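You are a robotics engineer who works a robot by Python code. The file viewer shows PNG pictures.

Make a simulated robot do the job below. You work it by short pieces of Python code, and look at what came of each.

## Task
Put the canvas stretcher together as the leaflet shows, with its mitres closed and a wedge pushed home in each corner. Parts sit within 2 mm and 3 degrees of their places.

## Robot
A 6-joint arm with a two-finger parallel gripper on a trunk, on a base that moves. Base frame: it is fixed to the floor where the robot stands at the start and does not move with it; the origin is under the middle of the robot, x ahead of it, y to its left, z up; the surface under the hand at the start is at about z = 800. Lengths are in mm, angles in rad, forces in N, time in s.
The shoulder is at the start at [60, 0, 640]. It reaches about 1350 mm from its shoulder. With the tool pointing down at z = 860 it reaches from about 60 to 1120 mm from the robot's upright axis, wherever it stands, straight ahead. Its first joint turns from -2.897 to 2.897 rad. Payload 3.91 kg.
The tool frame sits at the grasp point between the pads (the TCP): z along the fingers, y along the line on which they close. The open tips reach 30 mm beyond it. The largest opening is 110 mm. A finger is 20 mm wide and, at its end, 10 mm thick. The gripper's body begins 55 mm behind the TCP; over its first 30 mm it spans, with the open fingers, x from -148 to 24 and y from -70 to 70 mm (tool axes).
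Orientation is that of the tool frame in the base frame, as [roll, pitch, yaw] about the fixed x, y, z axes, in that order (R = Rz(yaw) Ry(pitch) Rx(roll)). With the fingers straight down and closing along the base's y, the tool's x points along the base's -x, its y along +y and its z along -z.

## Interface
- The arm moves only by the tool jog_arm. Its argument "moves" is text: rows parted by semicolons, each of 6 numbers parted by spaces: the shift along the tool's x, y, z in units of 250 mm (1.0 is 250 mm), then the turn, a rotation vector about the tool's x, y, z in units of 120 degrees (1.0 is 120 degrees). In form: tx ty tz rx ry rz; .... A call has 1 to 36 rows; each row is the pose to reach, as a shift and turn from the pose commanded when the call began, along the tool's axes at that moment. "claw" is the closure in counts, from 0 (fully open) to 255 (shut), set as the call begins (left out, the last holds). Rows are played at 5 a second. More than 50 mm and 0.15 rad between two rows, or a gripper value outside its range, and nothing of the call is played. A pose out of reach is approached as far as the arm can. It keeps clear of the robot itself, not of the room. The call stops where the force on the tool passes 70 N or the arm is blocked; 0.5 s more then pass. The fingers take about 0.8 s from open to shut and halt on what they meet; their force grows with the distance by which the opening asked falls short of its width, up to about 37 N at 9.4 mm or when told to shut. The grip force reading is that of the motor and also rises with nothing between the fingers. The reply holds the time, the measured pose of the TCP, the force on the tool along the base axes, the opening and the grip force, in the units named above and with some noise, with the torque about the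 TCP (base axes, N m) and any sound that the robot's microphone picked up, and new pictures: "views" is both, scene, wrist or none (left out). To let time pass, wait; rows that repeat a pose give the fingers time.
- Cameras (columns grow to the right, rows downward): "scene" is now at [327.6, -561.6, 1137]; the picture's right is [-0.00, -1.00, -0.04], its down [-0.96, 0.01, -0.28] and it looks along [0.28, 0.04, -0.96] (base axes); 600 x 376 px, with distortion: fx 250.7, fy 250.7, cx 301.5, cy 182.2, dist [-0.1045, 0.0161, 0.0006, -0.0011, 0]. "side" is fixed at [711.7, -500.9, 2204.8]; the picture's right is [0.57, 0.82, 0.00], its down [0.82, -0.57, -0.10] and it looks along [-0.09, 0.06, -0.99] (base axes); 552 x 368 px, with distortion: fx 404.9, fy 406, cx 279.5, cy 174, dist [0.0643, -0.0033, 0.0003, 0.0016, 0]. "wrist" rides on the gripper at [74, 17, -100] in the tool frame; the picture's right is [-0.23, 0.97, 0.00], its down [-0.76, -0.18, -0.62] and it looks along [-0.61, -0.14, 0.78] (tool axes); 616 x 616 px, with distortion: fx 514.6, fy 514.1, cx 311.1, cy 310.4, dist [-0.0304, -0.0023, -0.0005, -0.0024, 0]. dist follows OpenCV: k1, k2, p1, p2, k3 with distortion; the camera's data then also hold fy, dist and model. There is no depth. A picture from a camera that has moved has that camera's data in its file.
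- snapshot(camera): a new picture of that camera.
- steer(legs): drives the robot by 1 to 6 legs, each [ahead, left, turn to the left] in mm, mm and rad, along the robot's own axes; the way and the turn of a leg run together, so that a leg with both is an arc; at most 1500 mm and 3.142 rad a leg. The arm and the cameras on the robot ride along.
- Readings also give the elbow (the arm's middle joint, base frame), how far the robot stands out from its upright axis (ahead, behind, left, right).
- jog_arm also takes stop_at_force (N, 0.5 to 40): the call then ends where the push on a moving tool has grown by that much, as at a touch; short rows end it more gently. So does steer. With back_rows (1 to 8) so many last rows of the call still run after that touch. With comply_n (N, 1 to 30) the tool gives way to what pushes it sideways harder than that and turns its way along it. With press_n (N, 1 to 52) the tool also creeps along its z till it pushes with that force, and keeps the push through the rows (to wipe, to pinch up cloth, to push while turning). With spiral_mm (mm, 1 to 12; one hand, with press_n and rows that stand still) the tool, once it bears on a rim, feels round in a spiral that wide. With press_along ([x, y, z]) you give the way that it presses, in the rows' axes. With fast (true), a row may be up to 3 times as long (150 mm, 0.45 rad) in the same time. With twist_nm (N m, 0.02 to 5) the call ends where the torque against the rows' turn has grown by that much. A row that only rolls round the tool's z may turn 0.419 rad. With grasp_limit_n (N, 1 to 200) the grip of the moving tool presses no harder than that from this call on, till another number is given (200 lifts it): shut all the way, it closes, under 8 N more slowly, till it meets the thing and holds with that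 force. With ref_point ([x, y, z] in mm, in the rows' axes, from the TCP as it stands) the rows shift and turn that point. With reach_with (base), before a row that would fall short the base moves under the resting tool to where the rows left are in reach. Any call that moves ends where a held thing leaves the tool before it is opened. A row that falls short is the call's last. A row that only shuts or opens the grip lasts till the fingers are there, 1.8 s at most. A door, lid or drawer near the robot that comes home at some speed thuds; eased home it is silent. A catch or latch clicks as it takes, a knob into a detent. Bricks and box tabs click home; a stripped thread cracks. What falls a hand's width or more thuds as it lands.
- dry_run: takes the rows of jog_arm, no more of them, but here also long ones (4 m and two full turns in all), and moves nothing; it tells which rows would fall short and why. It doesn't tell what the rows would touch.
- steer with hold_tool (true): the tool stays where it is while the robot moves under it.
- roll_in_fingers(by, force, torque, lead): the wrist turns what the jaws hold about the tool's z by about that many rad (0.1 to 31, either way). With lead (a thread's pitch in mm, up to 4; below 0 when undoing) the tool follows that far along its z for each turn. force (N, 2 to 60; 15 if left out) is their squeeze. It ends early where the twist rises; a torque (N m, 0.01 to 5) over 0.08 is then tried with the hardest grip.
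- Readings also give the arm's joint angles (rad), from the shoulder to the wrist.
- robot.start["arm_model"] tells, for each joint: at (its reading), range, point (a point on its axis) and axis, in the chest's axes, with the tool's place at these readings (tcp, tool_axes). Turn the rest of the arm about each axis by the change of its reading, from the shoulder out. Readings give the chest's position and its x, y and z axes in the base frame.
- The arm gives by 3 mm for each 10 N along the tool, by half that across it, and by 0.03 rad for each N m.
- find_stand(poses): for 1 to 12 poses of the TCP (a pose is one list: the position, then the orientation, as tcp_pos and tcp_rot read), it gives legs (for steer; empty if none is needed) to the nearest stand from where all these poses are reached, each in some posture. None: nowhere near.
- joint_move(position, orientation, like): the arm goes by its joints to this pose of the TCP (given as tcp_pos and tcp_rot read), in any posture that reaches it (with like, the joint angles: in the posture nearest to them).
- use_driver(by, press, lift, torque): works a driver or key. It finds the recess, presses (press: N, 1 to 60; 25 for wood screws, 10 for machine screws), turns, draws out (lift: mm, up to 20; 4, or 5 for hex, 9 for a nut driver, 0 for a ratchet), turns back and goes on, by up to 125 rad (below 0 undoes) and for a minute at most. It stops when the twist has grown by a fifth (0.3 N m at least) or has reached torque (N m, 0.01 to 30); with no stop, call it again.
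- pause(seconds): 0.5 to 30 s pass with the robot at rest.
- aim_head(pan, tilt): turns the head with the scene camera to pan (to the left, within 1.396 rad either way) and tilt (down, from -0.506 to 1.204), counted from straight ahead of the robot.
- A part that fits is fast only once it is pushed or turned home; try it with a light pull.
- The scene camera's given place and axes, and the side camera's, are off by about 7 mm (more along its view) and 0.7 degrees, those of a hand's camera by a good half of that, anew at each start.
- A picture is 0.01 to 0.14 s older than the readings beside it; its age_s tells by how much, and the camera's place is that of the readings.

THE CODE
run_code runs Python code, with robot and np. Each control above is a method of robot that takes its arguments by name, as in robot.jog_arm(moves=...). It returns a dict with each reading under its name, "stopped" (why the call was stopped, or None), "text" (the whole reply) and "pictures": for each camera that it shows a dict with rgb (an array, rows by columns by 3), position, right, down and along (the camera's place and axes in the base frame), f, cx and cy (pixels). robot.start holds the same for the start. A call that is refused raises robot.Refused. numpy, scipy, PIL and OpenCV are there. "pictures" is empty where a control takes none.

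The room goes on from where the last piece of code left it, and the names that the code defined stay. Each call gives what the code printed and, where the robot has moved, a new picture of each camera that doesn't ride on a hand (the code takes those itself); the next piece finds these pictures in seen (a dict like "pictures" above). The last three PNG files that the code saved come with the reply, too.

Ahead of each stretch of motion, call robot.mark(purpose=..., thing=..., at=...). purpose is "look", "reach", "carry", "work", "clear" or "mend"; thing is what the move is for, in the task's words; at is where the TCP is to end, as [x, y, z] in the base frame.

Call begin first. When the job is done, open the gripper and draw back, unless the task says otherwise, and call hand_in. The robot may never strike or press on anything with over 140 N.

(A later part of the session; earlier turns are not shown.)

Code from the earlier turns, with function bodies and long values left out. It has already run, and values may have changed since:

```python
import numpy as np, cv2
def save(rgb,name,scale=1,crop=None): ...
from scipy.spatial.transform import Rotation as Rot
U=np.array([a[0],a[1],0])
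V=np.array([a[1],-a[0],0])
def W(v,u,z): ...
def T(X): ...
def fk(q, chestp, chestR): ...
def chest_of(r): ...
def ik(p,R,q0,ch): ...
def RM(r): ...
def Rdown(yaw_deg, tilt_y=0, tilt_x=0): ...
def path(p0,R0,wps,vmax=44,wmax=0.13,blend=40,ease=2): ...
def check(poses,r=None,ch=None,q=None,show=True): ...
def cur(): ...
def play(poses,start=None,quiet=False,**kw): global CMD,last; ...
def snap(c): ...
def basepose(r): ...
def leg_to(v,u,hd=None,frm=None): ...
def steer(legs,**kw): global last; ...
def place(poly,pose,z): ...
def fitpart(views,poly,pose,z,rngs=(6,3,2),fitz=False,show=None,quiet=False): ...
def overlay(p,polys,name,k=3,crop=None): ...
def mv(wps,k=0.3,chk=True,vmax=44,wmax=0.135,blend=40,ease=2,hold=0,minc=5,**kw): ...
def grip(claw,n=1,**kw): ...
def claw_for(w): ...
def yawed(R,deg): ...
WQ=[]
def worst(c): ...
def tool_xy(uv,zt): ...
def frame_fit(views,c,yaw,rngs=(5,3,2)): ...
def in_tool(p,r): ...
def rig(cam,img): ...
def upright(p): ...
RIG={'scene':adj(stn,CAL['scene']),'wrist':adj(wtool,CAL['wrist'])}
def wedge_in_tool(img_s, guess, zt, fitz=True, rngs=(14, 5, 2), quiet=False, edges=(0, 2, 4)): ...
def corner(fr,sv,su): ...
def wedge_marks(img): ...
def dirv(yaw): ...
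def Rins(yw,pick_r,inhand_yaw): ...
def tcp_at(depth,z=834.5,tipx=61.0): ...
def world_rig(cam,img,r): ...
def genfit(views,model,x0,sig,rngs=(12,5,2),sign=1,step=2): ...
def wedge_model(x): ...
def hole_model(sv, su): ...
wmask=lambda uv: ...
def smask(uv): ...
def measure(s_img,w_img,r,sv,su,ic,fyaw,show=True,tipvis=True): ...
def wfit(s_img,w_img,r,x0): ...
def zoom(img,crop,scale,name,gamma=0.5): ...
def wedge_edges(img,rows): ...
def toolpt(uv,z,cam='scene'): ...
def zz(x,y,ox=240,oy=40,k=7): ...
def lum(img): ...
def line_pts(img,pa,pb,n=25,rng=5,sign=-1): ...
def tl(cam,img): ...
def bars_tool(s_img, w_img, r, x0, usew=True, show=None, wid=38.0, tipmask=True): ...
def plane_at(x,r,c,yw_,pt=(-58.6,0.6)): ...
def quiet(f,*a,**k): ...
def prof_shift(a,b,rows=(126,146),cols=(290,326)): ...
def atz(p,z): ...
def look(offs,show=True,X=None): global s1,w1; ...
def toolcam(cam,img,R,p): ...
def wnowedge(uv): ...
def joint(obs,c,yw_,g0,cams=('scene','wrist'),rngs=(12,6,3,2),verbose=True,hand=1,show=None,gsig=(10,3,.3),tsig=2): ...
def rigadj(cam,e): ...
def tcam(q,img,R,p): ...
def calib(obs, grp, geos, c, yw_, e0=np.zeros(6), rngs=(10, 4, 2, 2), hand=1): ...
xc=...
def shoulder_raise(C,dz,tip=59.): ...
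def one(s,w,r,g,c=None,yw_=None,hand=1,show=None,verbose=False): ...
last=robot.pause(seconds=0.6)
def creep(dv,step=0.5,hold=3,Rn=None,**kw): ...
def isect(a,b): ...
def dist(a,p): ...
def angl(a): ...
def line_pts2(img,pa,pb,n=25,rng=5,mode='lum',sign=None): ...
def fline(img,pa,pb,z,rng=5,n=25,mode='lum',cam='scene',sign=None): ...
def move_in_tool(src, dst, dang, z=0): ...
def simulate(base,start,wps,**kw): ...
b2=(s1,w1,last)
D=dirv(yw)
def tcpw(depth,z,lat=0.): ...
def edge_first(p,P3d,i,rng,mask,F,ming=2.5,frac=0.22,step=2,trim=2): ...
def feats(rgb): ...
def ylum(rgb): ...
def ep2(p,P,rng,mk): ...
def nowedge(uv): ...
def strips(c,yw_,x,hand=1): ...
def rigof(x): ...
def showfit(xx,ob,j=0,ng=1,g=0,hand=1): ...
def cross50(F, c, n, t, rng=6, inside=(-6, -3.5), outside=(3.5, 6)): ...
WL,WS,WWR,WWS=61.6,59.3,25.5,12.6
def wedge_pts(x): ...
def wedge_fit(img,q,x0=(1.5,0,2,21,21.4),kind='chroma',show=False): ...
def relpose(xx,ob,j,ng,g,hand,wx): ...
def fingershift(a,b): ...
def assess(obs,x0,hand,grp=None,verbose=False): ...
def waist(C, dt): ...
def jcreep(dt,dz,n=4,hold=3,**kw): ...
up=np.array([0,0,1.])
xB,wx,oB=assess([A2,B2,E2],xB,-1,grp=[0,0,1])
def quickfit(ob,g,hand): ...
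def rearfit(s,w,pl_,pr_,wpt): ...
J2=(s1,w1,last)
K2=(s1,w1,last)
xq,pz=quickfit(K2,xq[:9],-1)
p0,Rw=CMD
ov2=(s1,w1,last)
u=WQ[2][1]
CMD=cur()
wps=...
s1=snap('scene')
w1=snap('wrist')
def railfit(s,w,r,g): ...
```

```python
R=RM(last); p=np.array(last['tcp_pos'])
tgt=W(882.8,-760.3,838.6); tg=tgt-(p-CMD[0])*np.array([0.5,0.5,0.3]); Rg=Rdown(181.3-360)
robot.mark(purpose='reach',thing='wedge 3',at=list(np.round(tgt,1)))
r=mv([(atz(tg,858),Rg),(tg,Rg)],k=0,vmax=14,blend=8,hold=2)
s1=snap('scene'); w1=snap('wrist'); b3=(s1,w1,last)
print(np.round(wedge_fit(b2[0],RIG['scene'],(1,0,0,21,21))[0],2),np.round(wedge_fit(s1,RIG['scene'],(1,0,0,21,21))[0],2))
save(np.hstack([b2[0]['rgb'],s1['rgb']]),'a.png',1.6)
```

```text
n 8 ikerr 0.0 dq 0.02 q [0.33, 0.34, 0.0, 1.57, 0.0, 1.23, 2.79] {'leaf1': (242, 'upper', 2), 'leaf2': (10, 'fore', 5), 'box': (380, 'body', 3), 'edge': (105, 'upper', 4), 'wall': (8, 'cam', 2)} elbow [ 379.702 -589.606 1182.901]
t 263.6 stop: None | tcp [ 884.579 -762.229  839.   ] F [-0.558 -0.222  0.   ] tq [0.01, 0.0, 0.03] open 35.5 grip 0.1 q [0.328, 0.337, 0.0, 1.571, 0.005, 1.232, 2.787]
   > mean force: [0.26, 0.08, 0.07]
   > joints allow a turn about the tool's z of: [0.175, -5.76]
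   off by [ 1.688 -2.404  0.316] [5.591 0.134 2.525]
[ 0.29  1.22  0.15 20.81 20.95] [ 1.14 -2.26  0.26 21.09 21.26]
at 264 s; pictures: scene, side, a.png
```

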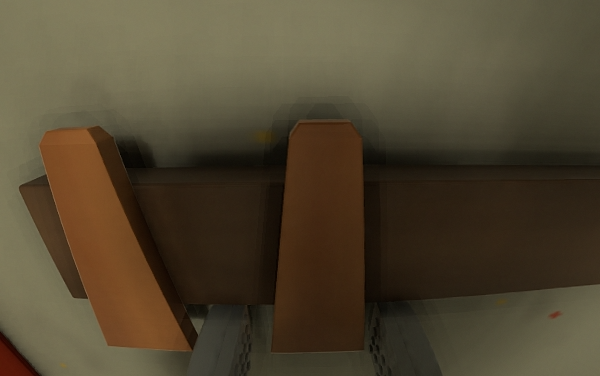

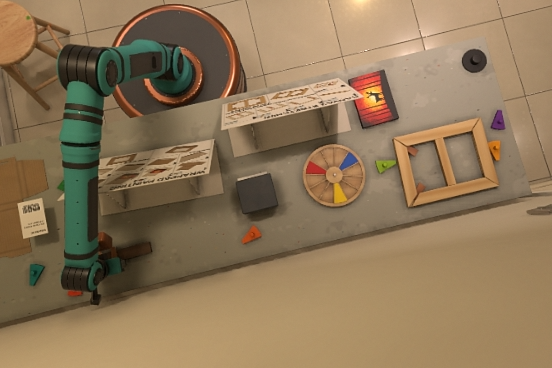

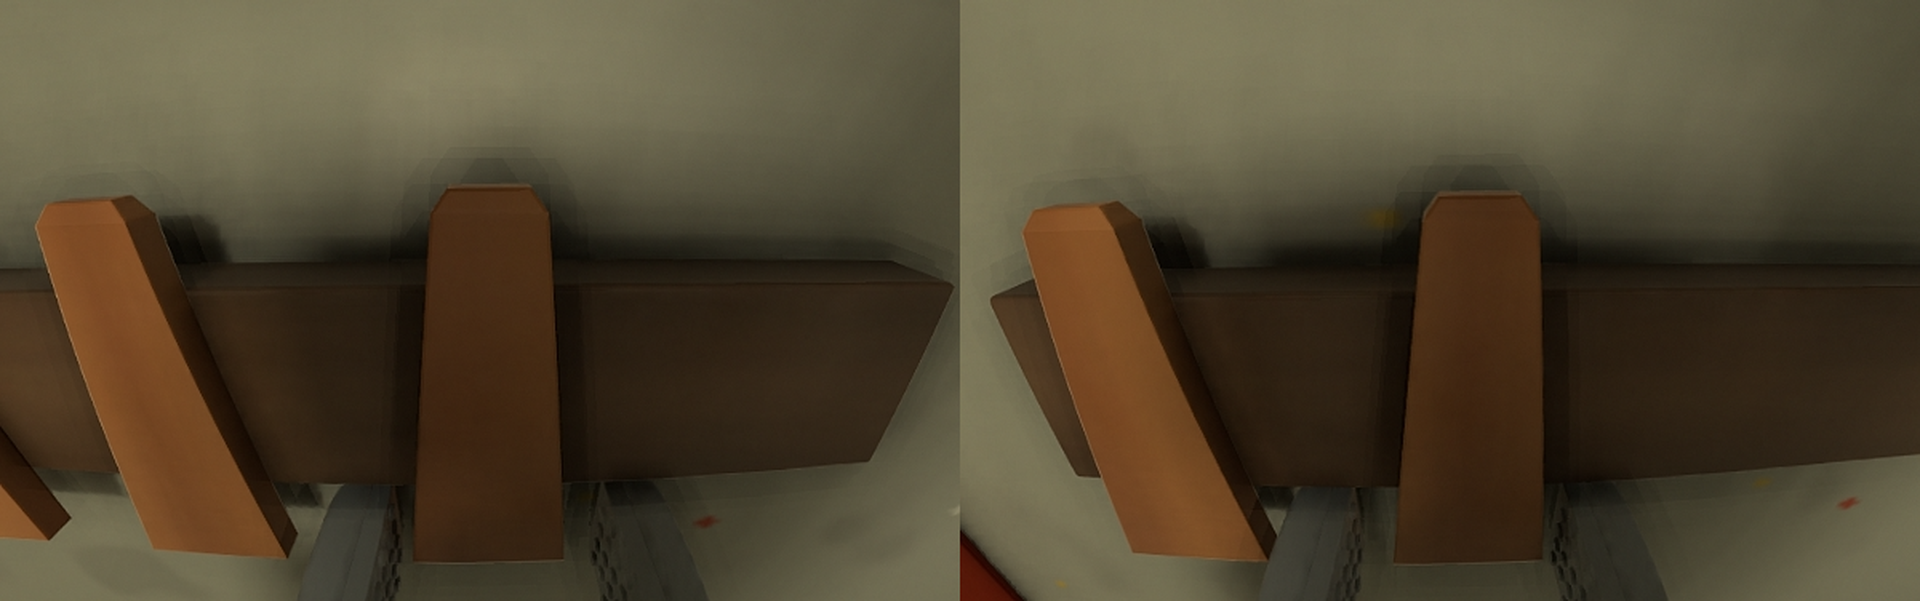

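```python
p0,Rw=CMD
r=play([(p0+U*3.3,Rw)]*2,start=CMD)
r=grip(255,n=2)
s1=snap('scene'); w1=snap('wrist'); c3=(s1,w1,last); print(np.round(wedge_fit(s1,RIG['scene'],(1,0,0,21,21))[0],2))
assert 23.5<last['opening']<26
robot.mark(purpose='carry',thing='wedge 3',at=list(np.round(W(755,463,850),1)))
p0,Rw=CMD
wps=[(p0+np.array([0,0,25.]),Rw),(p0+np.array([0,0,62.])-V*6,Rw),(W(835,-520,1005),Rdown(-135)),(W(800,-200,1010),Rdown(-75))]
r=mv(wps,k=0.3,blend=30)
s1=snap('scene'); d3=(s1,None,last); wx=wedge_fit(s1,RIG['scene'],(1,0,0,21,21))[0]; print(np.round(wx,2))
```

```text
t 264.3 stop: None | tcp [ 883.27  -758.122  838.7  ] F [0.799 0.425 0.2  ] tq [-0.01, 0.01, 0.0] open 35.5 grip 0.0 q [0.325, 0.333, 0.0, 1.573, 0.005, 1.23, 2.791]
   > joints allow a turn about the tool's z of: [0.175, -5.76]
t 265.0 stop: None | tcp [ 883.16  -757.843  838.5  ] F [-0.391 -0.37   0.6  ] tq [0.02, 0.01, -0.01] open 24.2 grip 36.5 q [0.321, 0.333, 0.0, 1.574, -0.003, 1.229, 2.796]
   > mean force: [0.11, 0.0, 0.53]
   > joints allow a turn about the tool's z of: [0.175, -5.76]
[ 0.78 -0.49  3.11 20.87 21.62]
n 18 ikerr 0.0 dq 0.07 q [-0.45, 0.21, 0.0, 1.43, -0.0, 1.5, 1.76] {'leaf1': (124, 'fore', 16), 'leaf2': (16, 'fore', 0), 'box': (95, 'fing', 13), 'edge': (106, 'upper', 0), 'wall': (8, 'cam', 0)} elbow [ 305.491 -438.684 1208.831]
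t 269.8 stop: None | tcp [ 800.485 -200.158 1010.4  ] F [ 0.279  0.111 -0.7  ] tq [0.0, -0.01, 0.01] open 24.2 grip 37.4 q [-0.449, 0.213, 0.0, 1.426, 0.003, 1.501, 1.761]
   > joints allow a turn about the tool's z of: [1.222, -4.712]
   off by [ 0.485 -0.158  0.4  ] [ 2.489  2.311 -3.379]
[ 2.26  0.14  3.28 20.89 21.57]
at 270 s; pictures: scene, side
```

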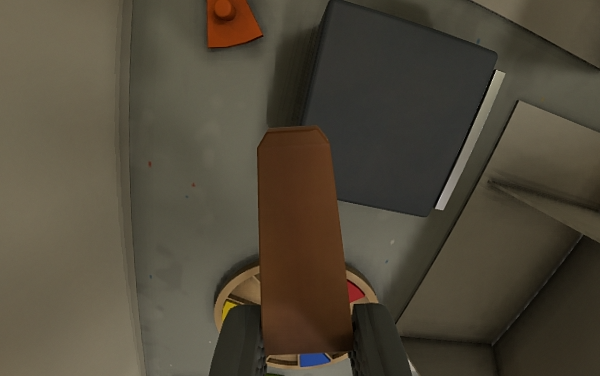

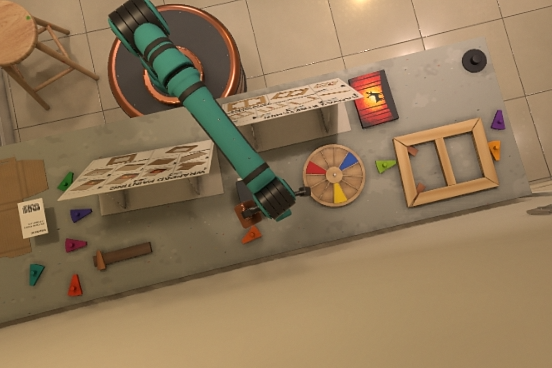

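```python
steer([leg_to(90,-159)]); CMD=cur()
FF=frame_fit([(world_rig('scene',ov2[0],ov2[2]),lambda uv: not(uv[1]>298 and 235<uv[0]<390))],(787,396),0.7)
ic,yw=corner(FF,-1,1); print(ic,yw)
ic=np.array([705.0,512.5]); yw=134.3; D=dirv(yw); Lft=dirv(yw+90); IHY=3.2
Ri=Rot.from_rotvec(Lft*np.radians(0.5)).as_matrix()@Rdown(yw-IHY)
wps=[(W(790,260,1000),Rdown(0)),(W(765,420,950),Rdown(85)),(tcpw(-22,895),yawed(Ri,-7)),(tcpw(-15,850),Ri)]
check(path(CMD[0],CMD[1],wps+[(tcpw(-7,832),Ri),(tcpw(22,832),Ri)]))
b=T(np.r_[basepose(last)[0],0]); t=T(tcpw(9,832)); print('azimuth',np.degrees(np.arctan2(t[1]-b[1],t[0]-b[0])))
```

```text
t 272.1 stop: None | tcp [ 805.354  150.202 1009.5  ] F [ 0.334 -0.298  0.2  ] tq [0.02, 0.01, 0.0] open 24.2 grip 37.1 q [-0.447, 0.213, 0.0, 1.426, -0.002, 1.501, 1.761]
base [  91.778 -158.184    0.   ] head -0.4 [22.2, -181.2, -0.385]
rear [889.92, 397.27] yaw 1.20 | front [687.97, 394.79] yaw 0.69 | right [788.39, 259.29] yaw -2.14 | left [785.43, 528.76] yaw -0.98 | cross [787.0, 396.15] yaw 0.71 | 
 width 269.47 depth 201.95
[705.58  511.118] 134.8535446673555
n 31 ikerr 0.0 dq 0.12 q [-0.84, 0.5, 0.0, 1.34, -0.01, 1.3, -1.45] {'leaf1': (94, 'fore', 28), 'leaf2': (345, 'upper', 0), 'box': (262, 'head', 0), 'edge': (100, 'upper', 27), 'wall': (51, 'head', 8)} elbow [ 369.119   85.223 1137.382]
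azimuth 44.33284174493
at 272 s; pictures: scene, side
```

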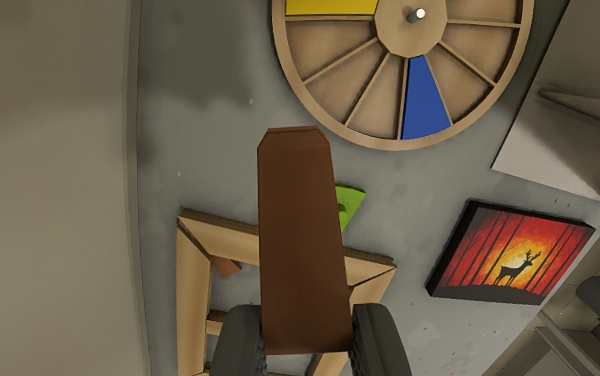

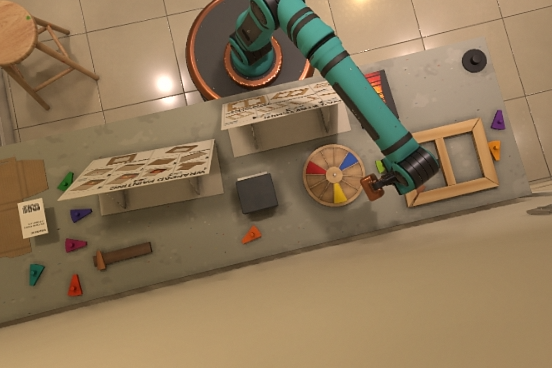

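```python
robot.mark(purpose='carry',thing='wedge 3',at=list(np.round(tcpw(20,832),1)))
r=mv(wps,k=0,chk=False,hold=2,blend=30)
s1=snap('scene'); w1=snap('wrist'); A3=(s1,w1,last)
xA,pl=calib([A3],[0],[[0,-0.4,38,0,1.3,38,102,1.4,38]],ic,yw,e0=xB[:6],hand=-1,rngs=(16,8,4,2))
wx=wedge_fit(s1,rigof(xA))[0]; print(wx); oA=relpose(xA,A3,0,1,0,-1,wx); showfit(xA,A3,hand=-1)
```

```text
t 279.2 stop: None | tcp [757.054 457.806 850.6  ] F [ 0.39  -0.168 -0.3  ] tq [0.01, 0.02, -0.02] open 24.2 grip 37.2 q [-0.803, 0.487, 0.0, 1.318, -0.01, 1.33, -1.484]
   > mean force: [0.24, -0.01, -0.34]
   > joints allow a turn about the tool's z of: [4.363, -1.396]
   off by [-0.467 -0.873  0.6  ] [-1.58   1.383 -5.336]
rig [ 2.09  0.14  0.07  4.55 -3.41  1.94]
[[ -1.68  -0.19  38.15  -0.24   1.19  38.07 104.84   1.52  37.76]]
[[ 0.02  0.1  -0.48 -2.1   0.99 -0.03]]
0s00:53:0.08 0s02:5:0.08 0s10:39:0.00 0s12:24:-0.01 0s20:19:0.02 0s22:8:0.05 0w00:26:-0.14 0w02:19:-0.18 0w10:20:-0.03 0w12:18:-0.01 0w20:40:0.27 0w22:13:0.09
plane [31.6] [0.]
[ 1.285  0.185  2.965 21.218 21.997]
{'depth': -13.93, 'lat': -0.39, 'dyaw': -0.35, 'gap_short': 9.13, 'gap_long': 9.41, 'dz': 16.6, 'pitch': 0.15}
at 279 s; pictures: scene, side, a.png, b.png
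```

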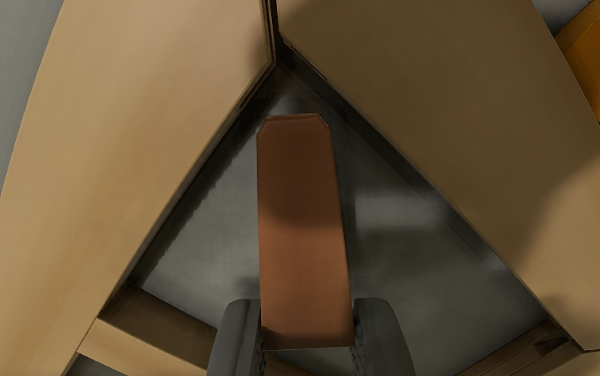

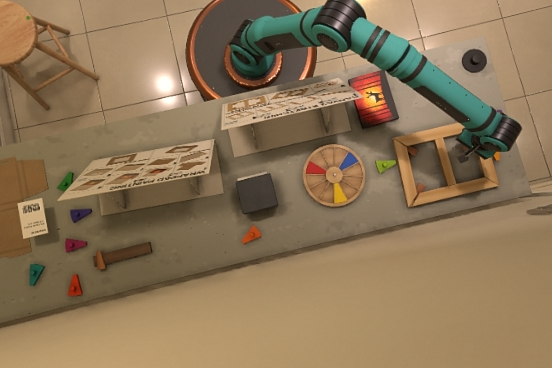

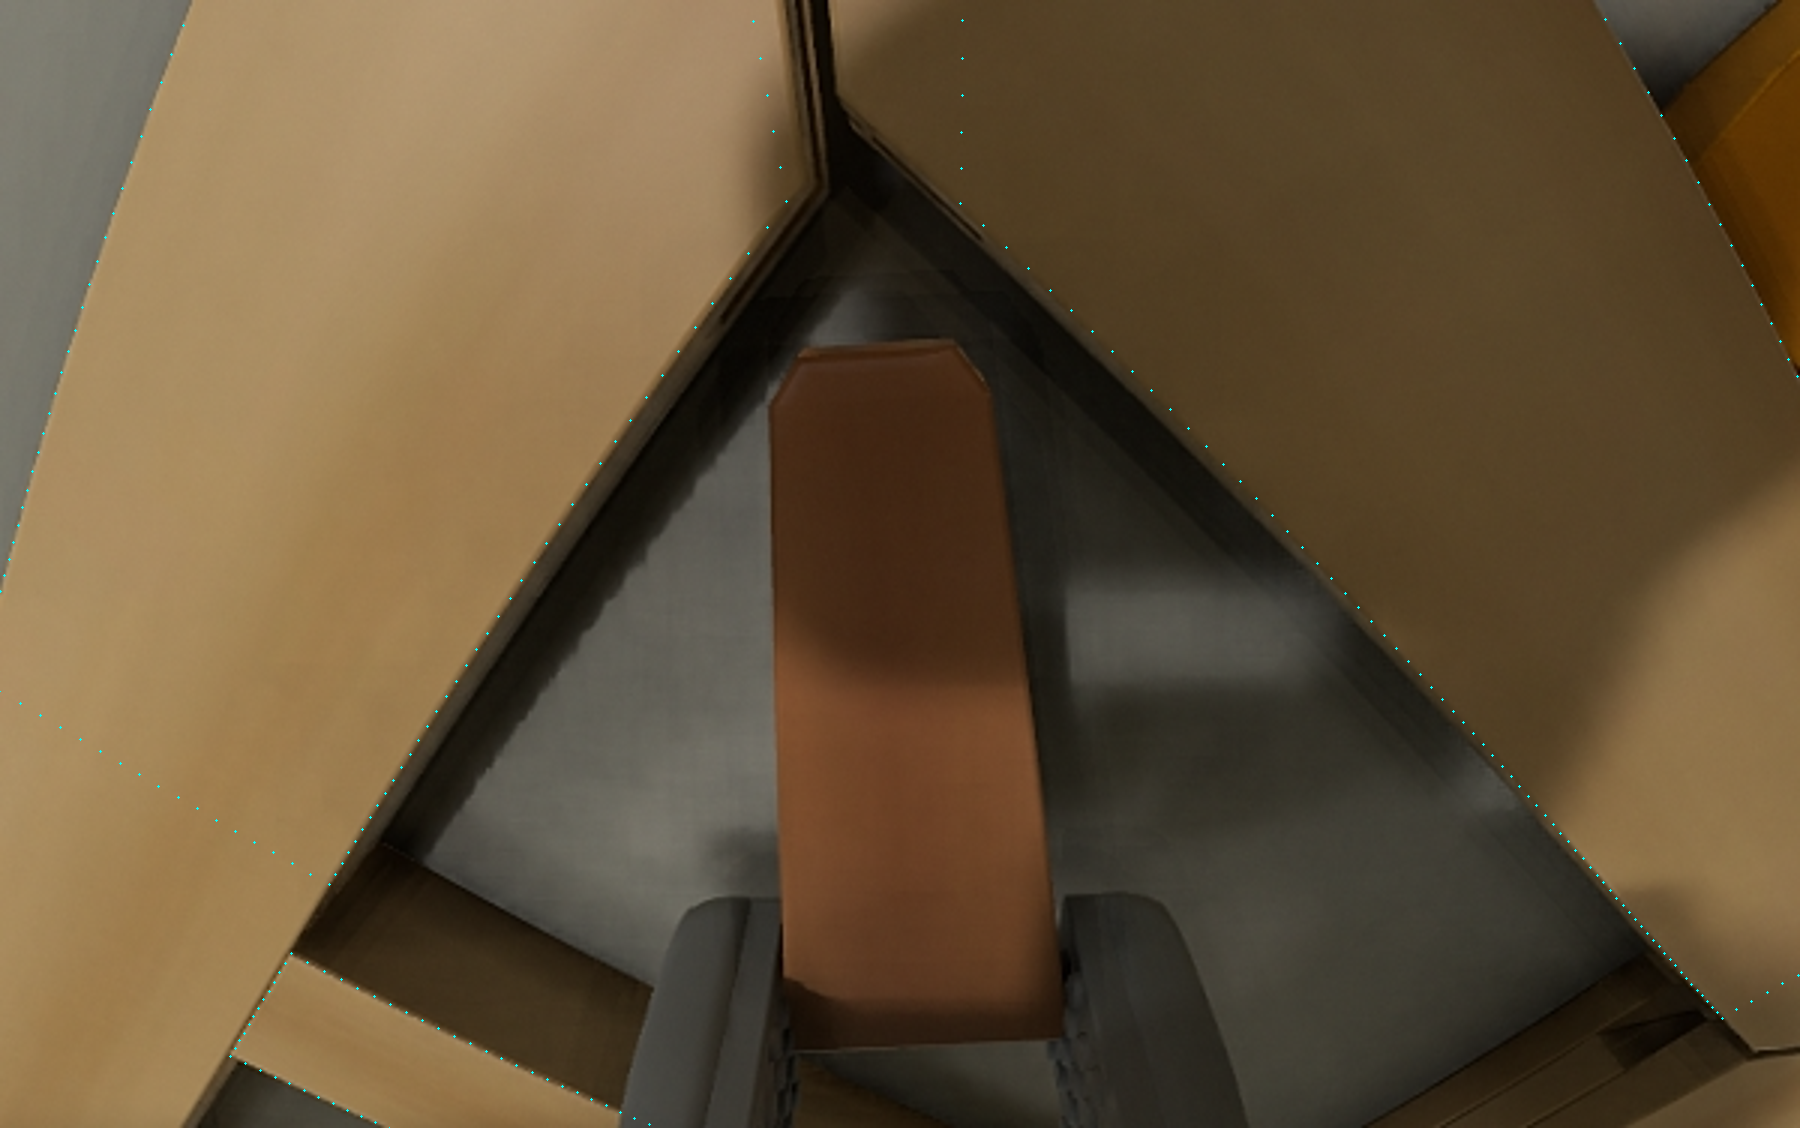

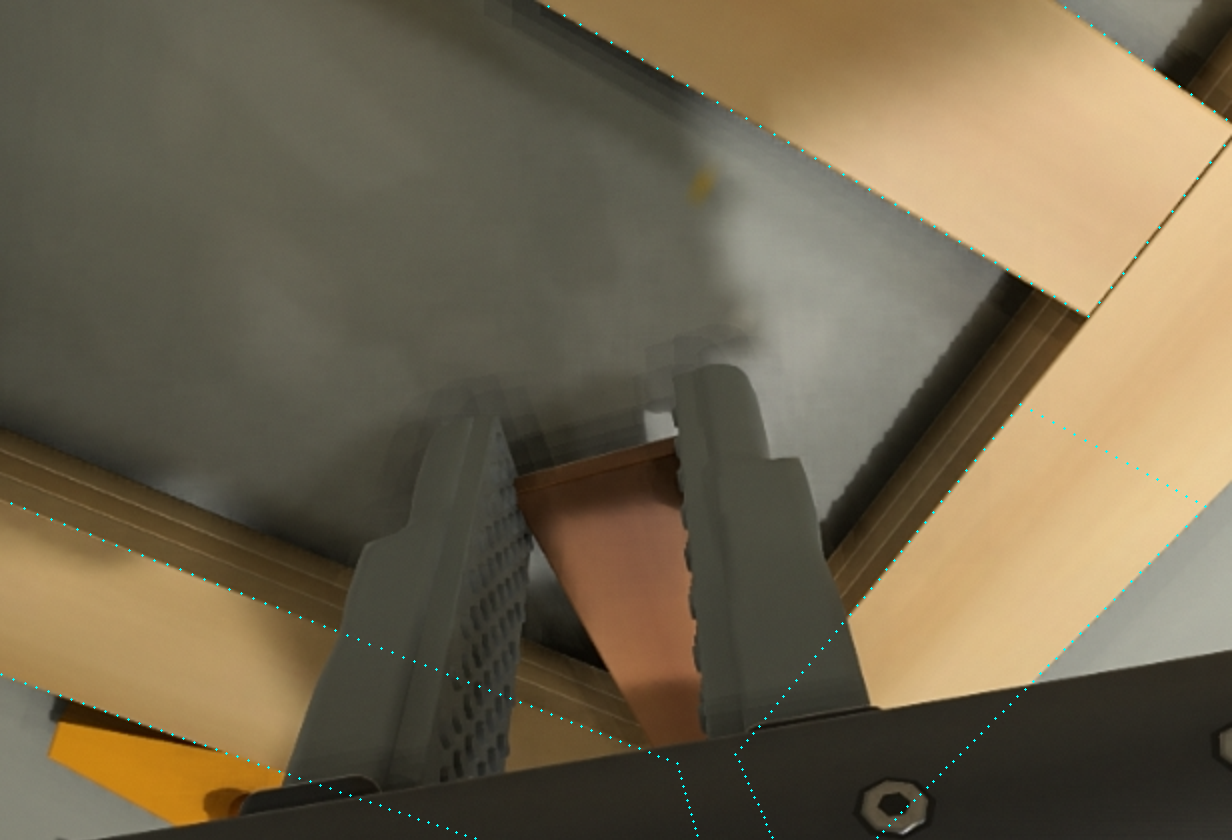

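```python
p0,Rw=CMD; Rn=yawed(Rw,0.35); p1=p0+D*6.3+np.array([0,0,-15.6])
ts=[0.15,0.38,0.6,0.78,0.9,0.96,0.99,1,1,1]
r=play([(p0+(p1-p0)*t,Rn) for t in ts],start=CMD)
s1=snap('scene'); w1=snap('wrist'); B3=(s1,w1,last)
xB,wx,oB=assess([A3,B3],xA,-1,verbose=True); RIG['scene']=rigof(xB)
zoom(s1,(225,0,365,180),6,'a.png',0.5)
```

```text
t 281.2 stop: None | tcp [752.818 464.947 834.5  ] F [-0.595 -0.129 -0.6  ] tq [0.0, 0.02, -0.02] open 24.2 grip 37.2 q [-0.812, 0.496, 0.0, 1.333, -0.01, 1.311, -1.484]
   > mean force: [0.14, -0.14, 0.16]
   > joints allow a turn about the tool's z of: [4.363, -1.396]
rig [ 2.15  0.14  0.05  3.78 -1.84  1.38]
[[ -1.59  -0.12  38.3   -0.52   1.2   38.01 104.48   1.52  37.69]]
[[ 0.3   0.3  -0.63 -0.34  0.16 -0.82]
 [-0.32 -0.3   1.42 -2.09  1.87  0.81]]
0s00:52:0.19 0s02:5:0.24 0s10:39:0.03 0s12:24:-0.01 0s20:19:0.01 0s22:8:0.06 0w00:26:-0.02 0w02:18:-0.13 0w10:20:-0.03 0w12:19:-0.02 0w20:40:0.26 0w22:13:0.01 1s00:47:-0.02 1s02:3:-0.10 1s10:39:-0.03 1w00:23:-0.32 1w02:11:-0.33 1w10:21:0.06 1w12:12:0.16 1w20:34:-0.47 1w22:1:0.72
plane [31.53 17.36] [  0.   -14.17]
rig [ 2.15  0.14  0.05  3.78 -1.84  1.38] planes [31.53 17.36] wedge [ 1.17  0.18  3.02 21.43 21.73] shift [ 0.77 -0.44]
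{'depth': -5.87, 'lat': -1.16, 'dyaw': 0.02, 'gap_short': 0.26, 'gap_long': 2.38, 'dz': 2.14, 'pitch': -0.36}
at 281 s; pictures: scene, side, a.png
```

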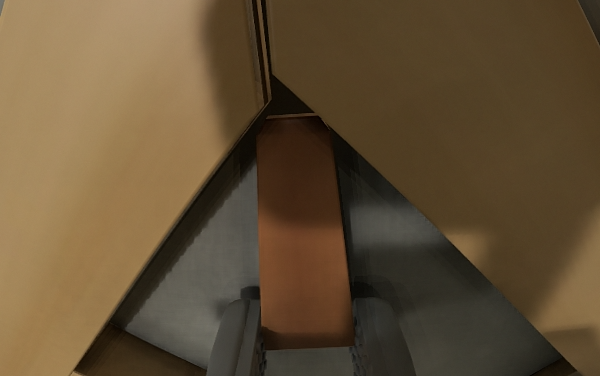

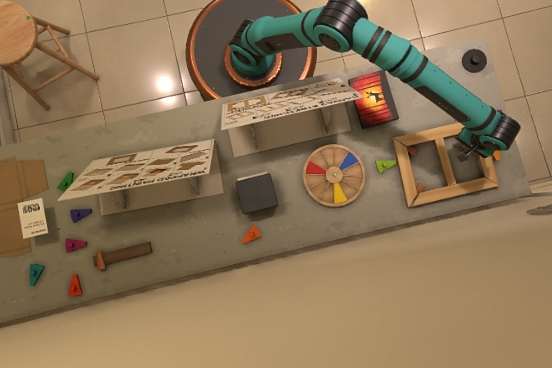

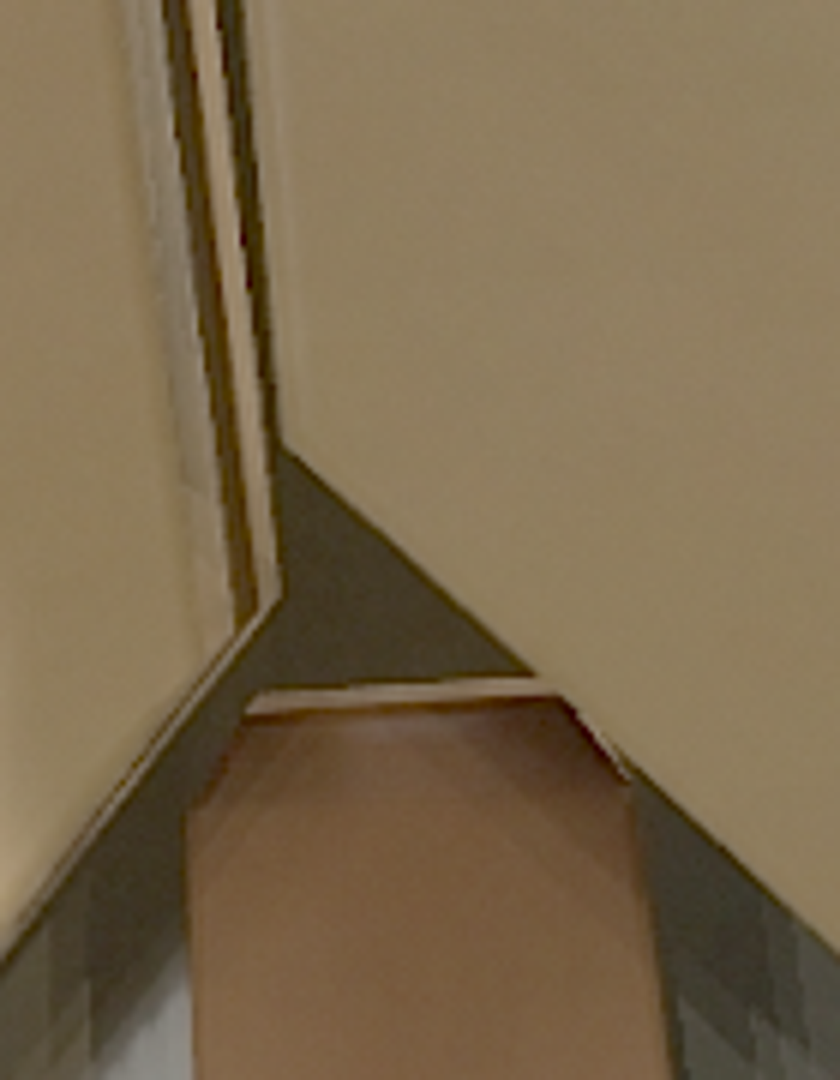

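```python
xB,wx,oB=assess([A3,B3],xB,-1,grp=[0,1],verbose=True); RIG['scene']=rigof(xB)
def notch_off(img,pa,pb,corner_px,plane,wx):
    m=fline(img,pa,pb,plane,rng=3); c=toolpt([corner_px],plane)[0,:2]; d=-m[1]*np.sign(m[1][0]); n=np.array([d[1],-d[0]]); n*=np.sign(n[1]); M=wedge_pts(wx); rr=(M['rear'][0]+M['rear'][1])/2
    print('mitre dir %.2f (rms %.3f) tip depth %.2f tip left %.2f rear left %.2f'%(np.degrees(np.arctan2(d[1],-d[0])),m[2],(M['tc'][:2]-c)@d,(M['tc'][:2]-m[0])@n,(rr[:2]-m[0])@n),'corner off line %.2f'%((c-m[0])@n))
notch_off(s1,(265.8,5),(271,66),(271.5,73),17.2,wx)
```

```text
rig [ 2.23  0.19 -0.06  4.57 -2.58  1.35]
[[ -1.9   -0.14  38.28  -0.28   1.27  38.05 104.96   1.57  37.64]
 [ -1.25  -0.15  38.46  -0.82   1.12  37.92 103.97   1.45  37.67]]
[[-0.    0.01 -0.64 -0.43  0.36 -0.01]
 [-0.01 -0.02  1.39 -1.85  1.37  0.01]]
0s00:52:0.11 0s02:5:0.12 0s10:39:0.03 0s12:24:0.00 0s20:19:0.01 0s22:8:0.06 0w00:26:-0.04 0w02:19:-0.11 0w10:20:0.02 0w12:18:0.01 0w20:40:0.09 0w22:13:0.03 1s00:48:-0.01 1s02:3:-0.07 1s10:39:-0.00 1w00:23:-0.19 1w02:12:-0.17 1w10:21:0.00 1w12:12:0.06 1w20:34:-0.05 1w22:1:0.10
plane [31.52 17.33] [  0.   -14.19]
rig [ 2.23  0.19 -0.06  4.57 -2.58  1.35] planes [31.52 17.33] wedge [ 1.22  0.19  3.02 21.33 21.66] shift [ 0.77 -0.44]
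{'depth': -5.81, 'lat': -1.16, 'dyaw': 0.01, 'gap_short': 0.21, 'gap_long': 2.32, 'dz': 2.21, 'pitch': -0.32}
mitre dir 3.05 (rms 0.010) tip depth -6.82 tip left -2.25 rear left -2.21 corner off line -0.01
at 281 s; pictures: none, as the robot has not moved
```

```python
def elbow_move(C,dz):
    E=np.array(last['elbow'],float); S=np.array(last['chest position'],float); pt=C[0]+C[1]@np.array([-60.,0,22]); rad=C[0]-S; rad[2]=0; rad/=np.linalg.norm(rad)
    q,_=ik(C[0],C[1],np.array(last['joint angles']),chest_of(last)); E=fk(q,*chest_of(last))[2][2]
    ax=np.cross(rad,[0,0,1.]); a=dz/((pt-E)@rad); Rr=Rot.from_rotvec(ax*a).as_matrix()
    return E+Rr@(C[0]-E),Rr@C[1]
def waist(C,dt):
    c,Rc=chest_of(last); ax=Rc[:,2]; pt=C[0]+C[1]@np.array([-60.,0,22]); rr=pt-c; rr-=ax*(rr@ax); Rr=Rot.from_rotvec(ax*dt/np.linalg.norm(rr)).as_matrix()
    return c+Rr@(C[0]-c),Rr@C[1]
def jc(dt=0,dzs=0,dze=0,n=4,hold=3,dyaw=0,ts=None,**kw):
    C0=CMD; ps=[]
    for t in (ts if ts is not None else (np.arange(n)+1)/n):
        C=C0
        if dze: C=elbow_move(C,dze*t)
        if dzs: C=shoulder_raise(C,dzs*t)
        if dt: C=waist(C,dt*t)
        if dyaw: C=(C[0],C[1]@Rot.from_euler('z',-dyaw*t,degrees=True).as_matrix())
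        ps.append(C)
    tip=lambda C: C[0]+C[1]@np.array([-60.,0,22]); d=tip(ps[-1])-tip(C0); print('tip move: along %.2f left %.2f up %.2f'%(d@D,d@Lft,d[2]))
    ch=chest_of(last); qa,_=ik(C0[0],C0[1],np.array(last['joint angles']),ch); qb,_=ik(ps[-1][0],ps[-1][1],qa,ch); print('dq mrad',np.round((qb-qa)*1000,1))
    return play(ps+[ps[-1]]*hold,start=C0,**kw)
r=jc(dze=-1.9)
s1=snap('scene'); w1=snap('wrist'); C3_=(s1,w1,last)
xB,wx,oB=assess([A3,B3,C3_],xB,-1,grp=[0,1,1],verbose=True); RIG['scene']=rigof(xB); print(wedge_fit(A3[0],RIG['scene'])[0])
zoom(s1,(225,0,365,180),6,'a.png',0.5)
```

```text
tip move: along -0.03 left 1.14 up -1.90
dq mrad [-0.  -0.   0.   3.5 -0.   0.  -0. ]
t 282.7 stop: None | tcp [752.202 463.518 833.1  ] F [ 0.48  -1.208 -0.3  ] tq [0.02, 0.01, 0.06] open 24.2 grip 37.0 q [-0.812, 0.492, 0.0, 1.34, -0.01, 1.306, -1.484]
   > mean force: [-0.11, -0.07, 0.15]
   > joints allow a turn about the tool's z of: [4.363, -1.396]
rig [ 2.3   0.23 -0.09  4.48 -2.87  0.92]
[[ -1.99  -0.12  38.27  -0.26   1.3   38.05 104.99   1.58  37.62]
 [ -1.44  -0.12  38.49  -1.34   1.07  37.89 104.1    1.45  37.64]]
[[-0.01  0.   -0.68 -0.37  0.42  0.  ]
 [ 0.37 -0.3   1.37 -1.63  1.28 -0.12]
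 [-0.4   0.26  0.99 -1.21  0.94  0.15]]
0s00:52:0.10 0s02:5:0.11 0s10:39:0.04 0s12:24:0.01 0s20:19:0.02 0s22:8:0.05 0w00:26:-0.04 0w02:19:-0.11 0w10:20:0.03 0w12:18:0.02 0w20:40:0.05 0w22:13:0.01 1s00:50:-0.03 1s02:3:-0.03 1s10:39:0.04 1w00:23:-0.15 1w02:12:-0.15 1w10:21:0.01 1w12:12:0.03 1w20:34:-0.14 1w22:1:0.06 2s00:46:0.01 2s10:38:0.01 2w00:22:-0.23 2w02:10:-0.19 2w10:20:0.07 2w12:12:0.07 2w20:35:-0.04 2w22:3:-0.02
plane [31.48 17.32 15.56] [  0.   -14.16 -15.92]
rig [ 2.3   0.23 -0.09  4.48 -2.87  0.92] planes [31.48 17.32 15.56] wedge [ 1.24  0.22  3.03 21.47 21.64] shift [ 0.7  -0.11]
{'depth': -5.5, 'lat': 0.82, 'dyaw': -0.01, 'gap_short': 1.87, 'gap_long': 0.01, 'dz': 0.31, 'pitch': -0.45}
[ 1.521  0.21   3.023 21.044 21.798]
at 283 s; pictures: scene, side, a.png
```

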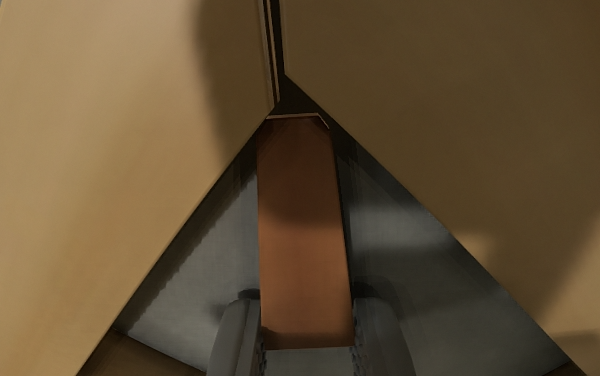

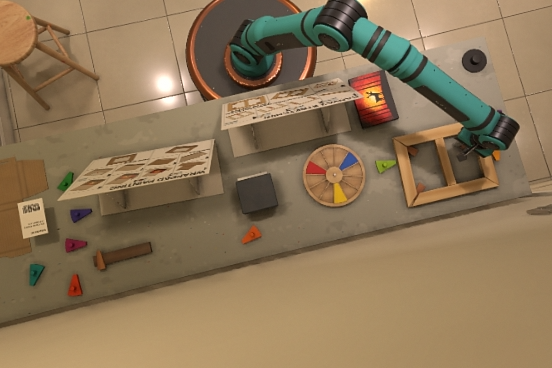

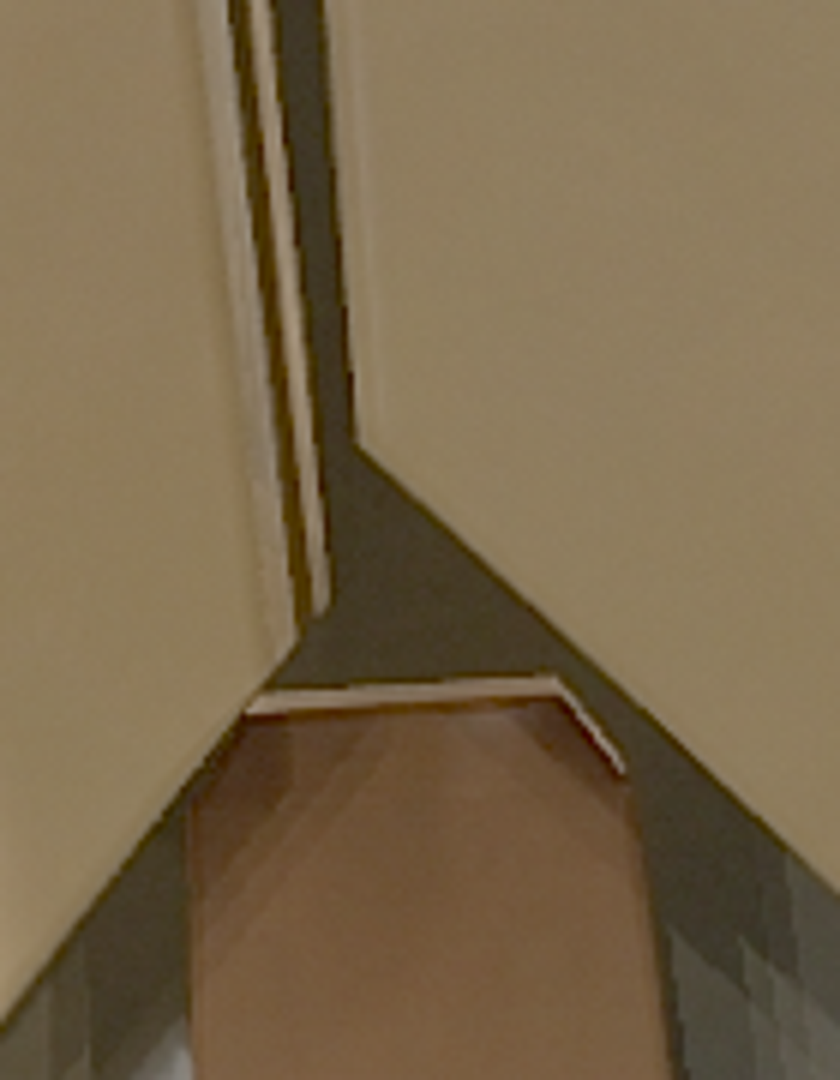

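```python
r=jc(dt=0.7,dze=-0.95,n=5)
s1=snap('scene'); w1=snap('wrist'); D3=(s1,w1,last)
xB,wx,oB=assess([A3,C3_,D3],xB,-1,grp=[0,1,2]); print(np.round(xB[6:33].reshape(3,9),2))
zoom(np.hstack([C3_[0]['rgb'][50:170,225:365],s1['rgb'][50:170,225:365]]),(0,0,280,120),6,'a.png',0.5)
```

```text
tip move: along 0.68 left 0.64 up -0.95
dq mrad [-0.8 -0.   0.   1.8 -0.  -0.  -0. ]
t 284.4 stop: None | tcp [749.711 462.206 833.5  ] F [-0.317 -0.556 -0.3  ] tq [0.04, 0.01, -0.01] open 24.2 grip 37.0 q [-0.812, 0.49, 0.0, 1.344, -0.01, 1.304, -1.484]
   > mean force: [-0.09, -0.09, 0.03]
   > joints allow a turn about the tool's z of: [4.363, -1.396]
rig [ 2.24  0.22 -0.1   5.02 -2.79  1.36] planes [31.51 15.61 14.84] wedge [ 1.17  0.18  3.06 21.45 21.61] shift [ 0.75 -0.29]
{'depth': -5.35, 'lat': 1.64, 'dyaw': 0.04, 'gap_short': 2.54, 'gap_long': -0.96, 'dz': -0.4, 'pitch': -0.47}
[[ -1.91  -0.15  38.29  -0.26   1.28  38.06 105.     1.59  37.62]
 [ -1.52  -0.13  38.4   -1.79   1.01  37.93 104.26   1.46  37.64]
 [ -2.35  -0.13  38.38   0.02   0.99  37.93 105.06   1.47  37.63]]
at 284 s; pictures: scene, side, a.png
```

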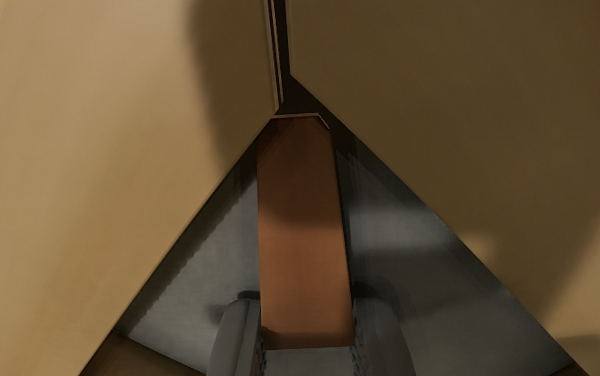

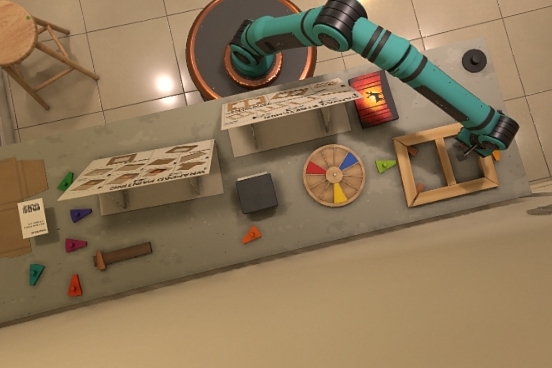

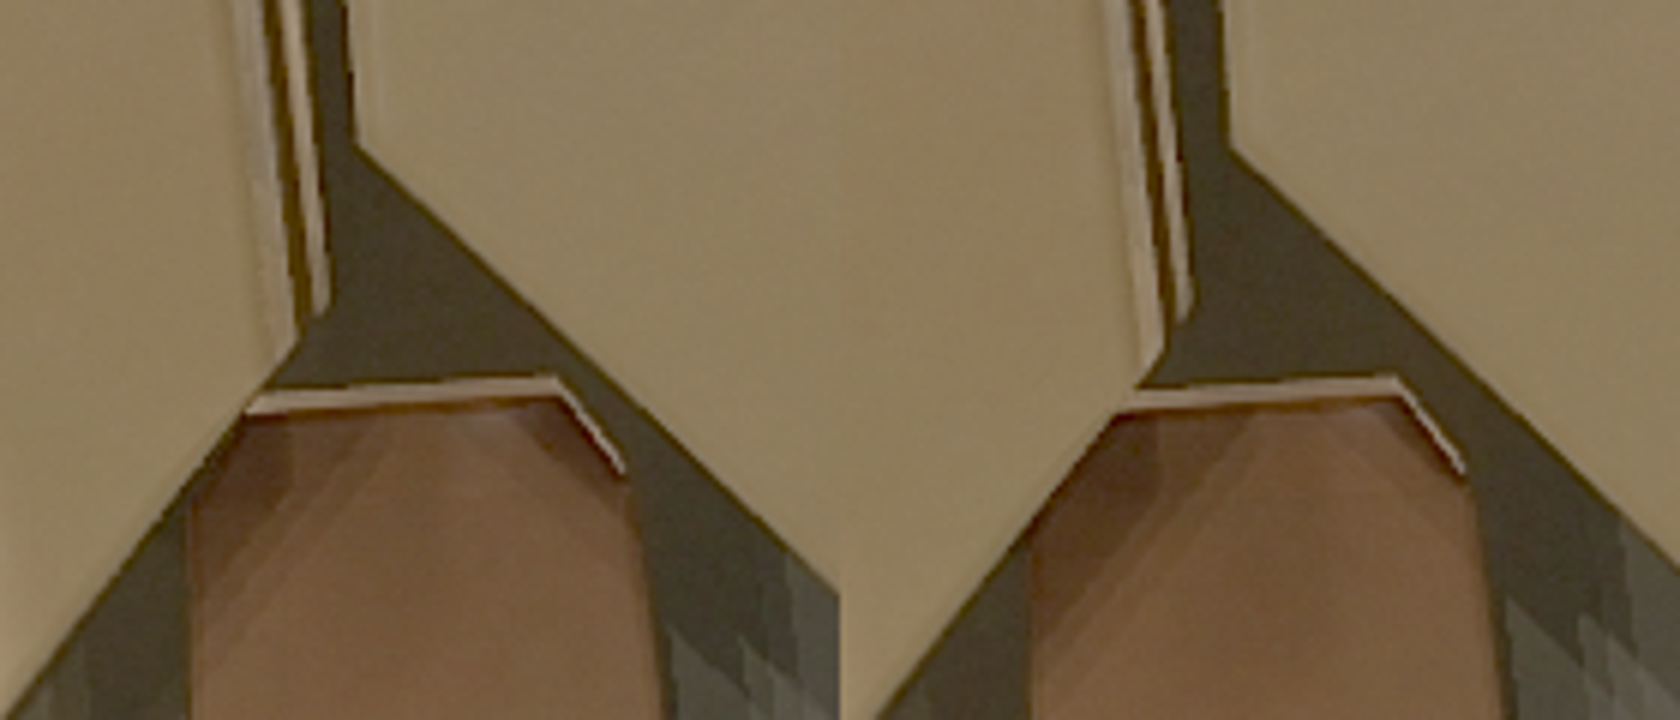

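```python
r=jc(dt=13,dyaw=-1.35,ts=[0.08,0.22,0.42,0.64,0.83,0.95,1.0],hold=2)
s1=snap('scene'); w1=snap('wrist'); E3=(s1,w1,last)
xB,wx_,oB=assess([A3,D3,E3],xB,-1,grp=[0,1,2]); print(np.round(xB[6:33].reshape(3,9),2)); RIG['scene']=rigof(xB)
save(s1['rgb'],'a.png',2)
```

```text
tip move: along 12.86 left -0.05 up 0.01
dq mrad [-15.   -0.1   0.    0.1  -0.   -0.   23.6]
t 286.3 stop: None | tcp [741.23  472.717 831.2  ] F [ 0.799  0.425 -0.1  ] tq [0.02, -0.05, 0.01] open 24.2 grip 37.2 q [-0.827, 0.492, 0.0, 1.342, -0.01, 1.306, -1.459]
   > mean force: [0.01, 0.08, 0.18]
   > joints allow a turn about the tool's z of: [4.363, -1.396]
rig [ 2.15  0.34  0.06  4.85 -2.    0.18] planes [31.63 14.92 14.23] wedge [ 0.68  0.22  3.34 21.17 21.43] shift [ 0.88 -0.21]
{'depth': 6.79, 'lat': 2.04, 'dyaw': 0.14, 'gap_short': -9.19, 'gap_long': -13.25, 'dz': -0.73, 'pitch': -0.43}
[[ -1.97  -0.07  38.28  -0.14   1.31  38.06 104.97   1.59  37.63]
 [ -2.39  -0.06  38.4    0.16   1.06  37.95 105.05   1.48  37.64]
 [  0.03  -0.41  38.37   0.01   1.15  37.99 103.52   1.42  37.62]]
at 286 s; pictures: scene, side, a.png
```

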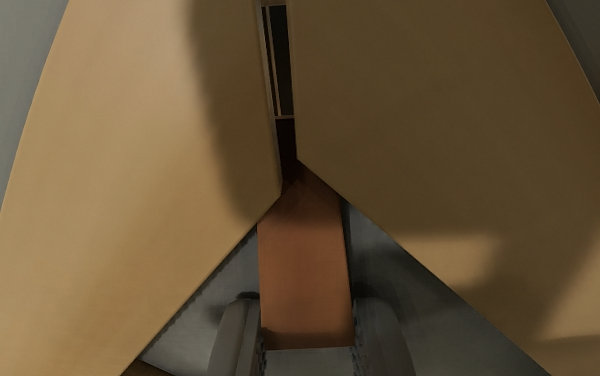

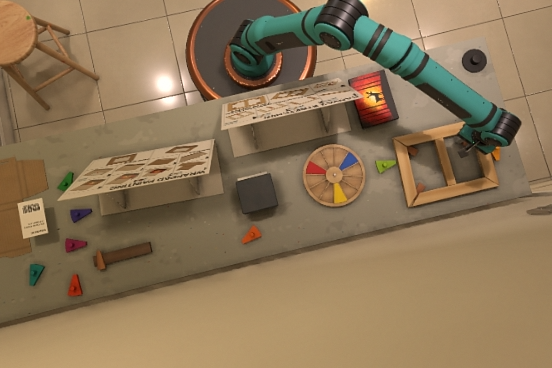

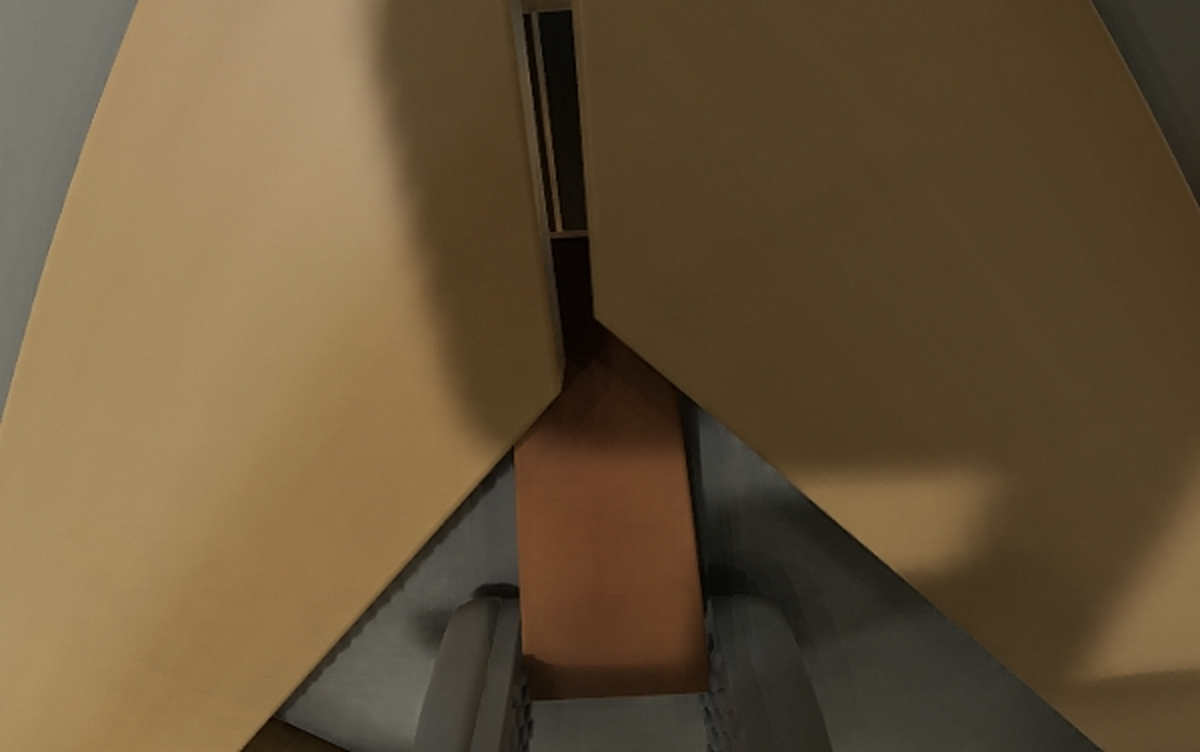

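```python
wx3=wedge_fit(A3[0],rigof(xA))[0]; wxn=wx3.copy(); wxn[:3]=wedge_fit(D3[0],RIG['scene'])[0][:3]
notch_off(s1,(290,15),(296.5,150),(297.3,159),14.5,wxn)
print('notch bottom',toolpt([(275,4.5)],20.5),'tip',toolpt([(285,118.5)],21.8))
zoom(s1,(225,0,365,210),5,'a.png',0.4)
```

```text
mitre dir 3.09 (rms 0.013) tip depth 5.36 tip left 0.55 rear left 0.51 corner off line -0.11
notch bottom [[-76.581   5.629  20.5  ]] tip [[-59.896   4.678  21.8  ]]
at 286 s; pictures: a.png
```

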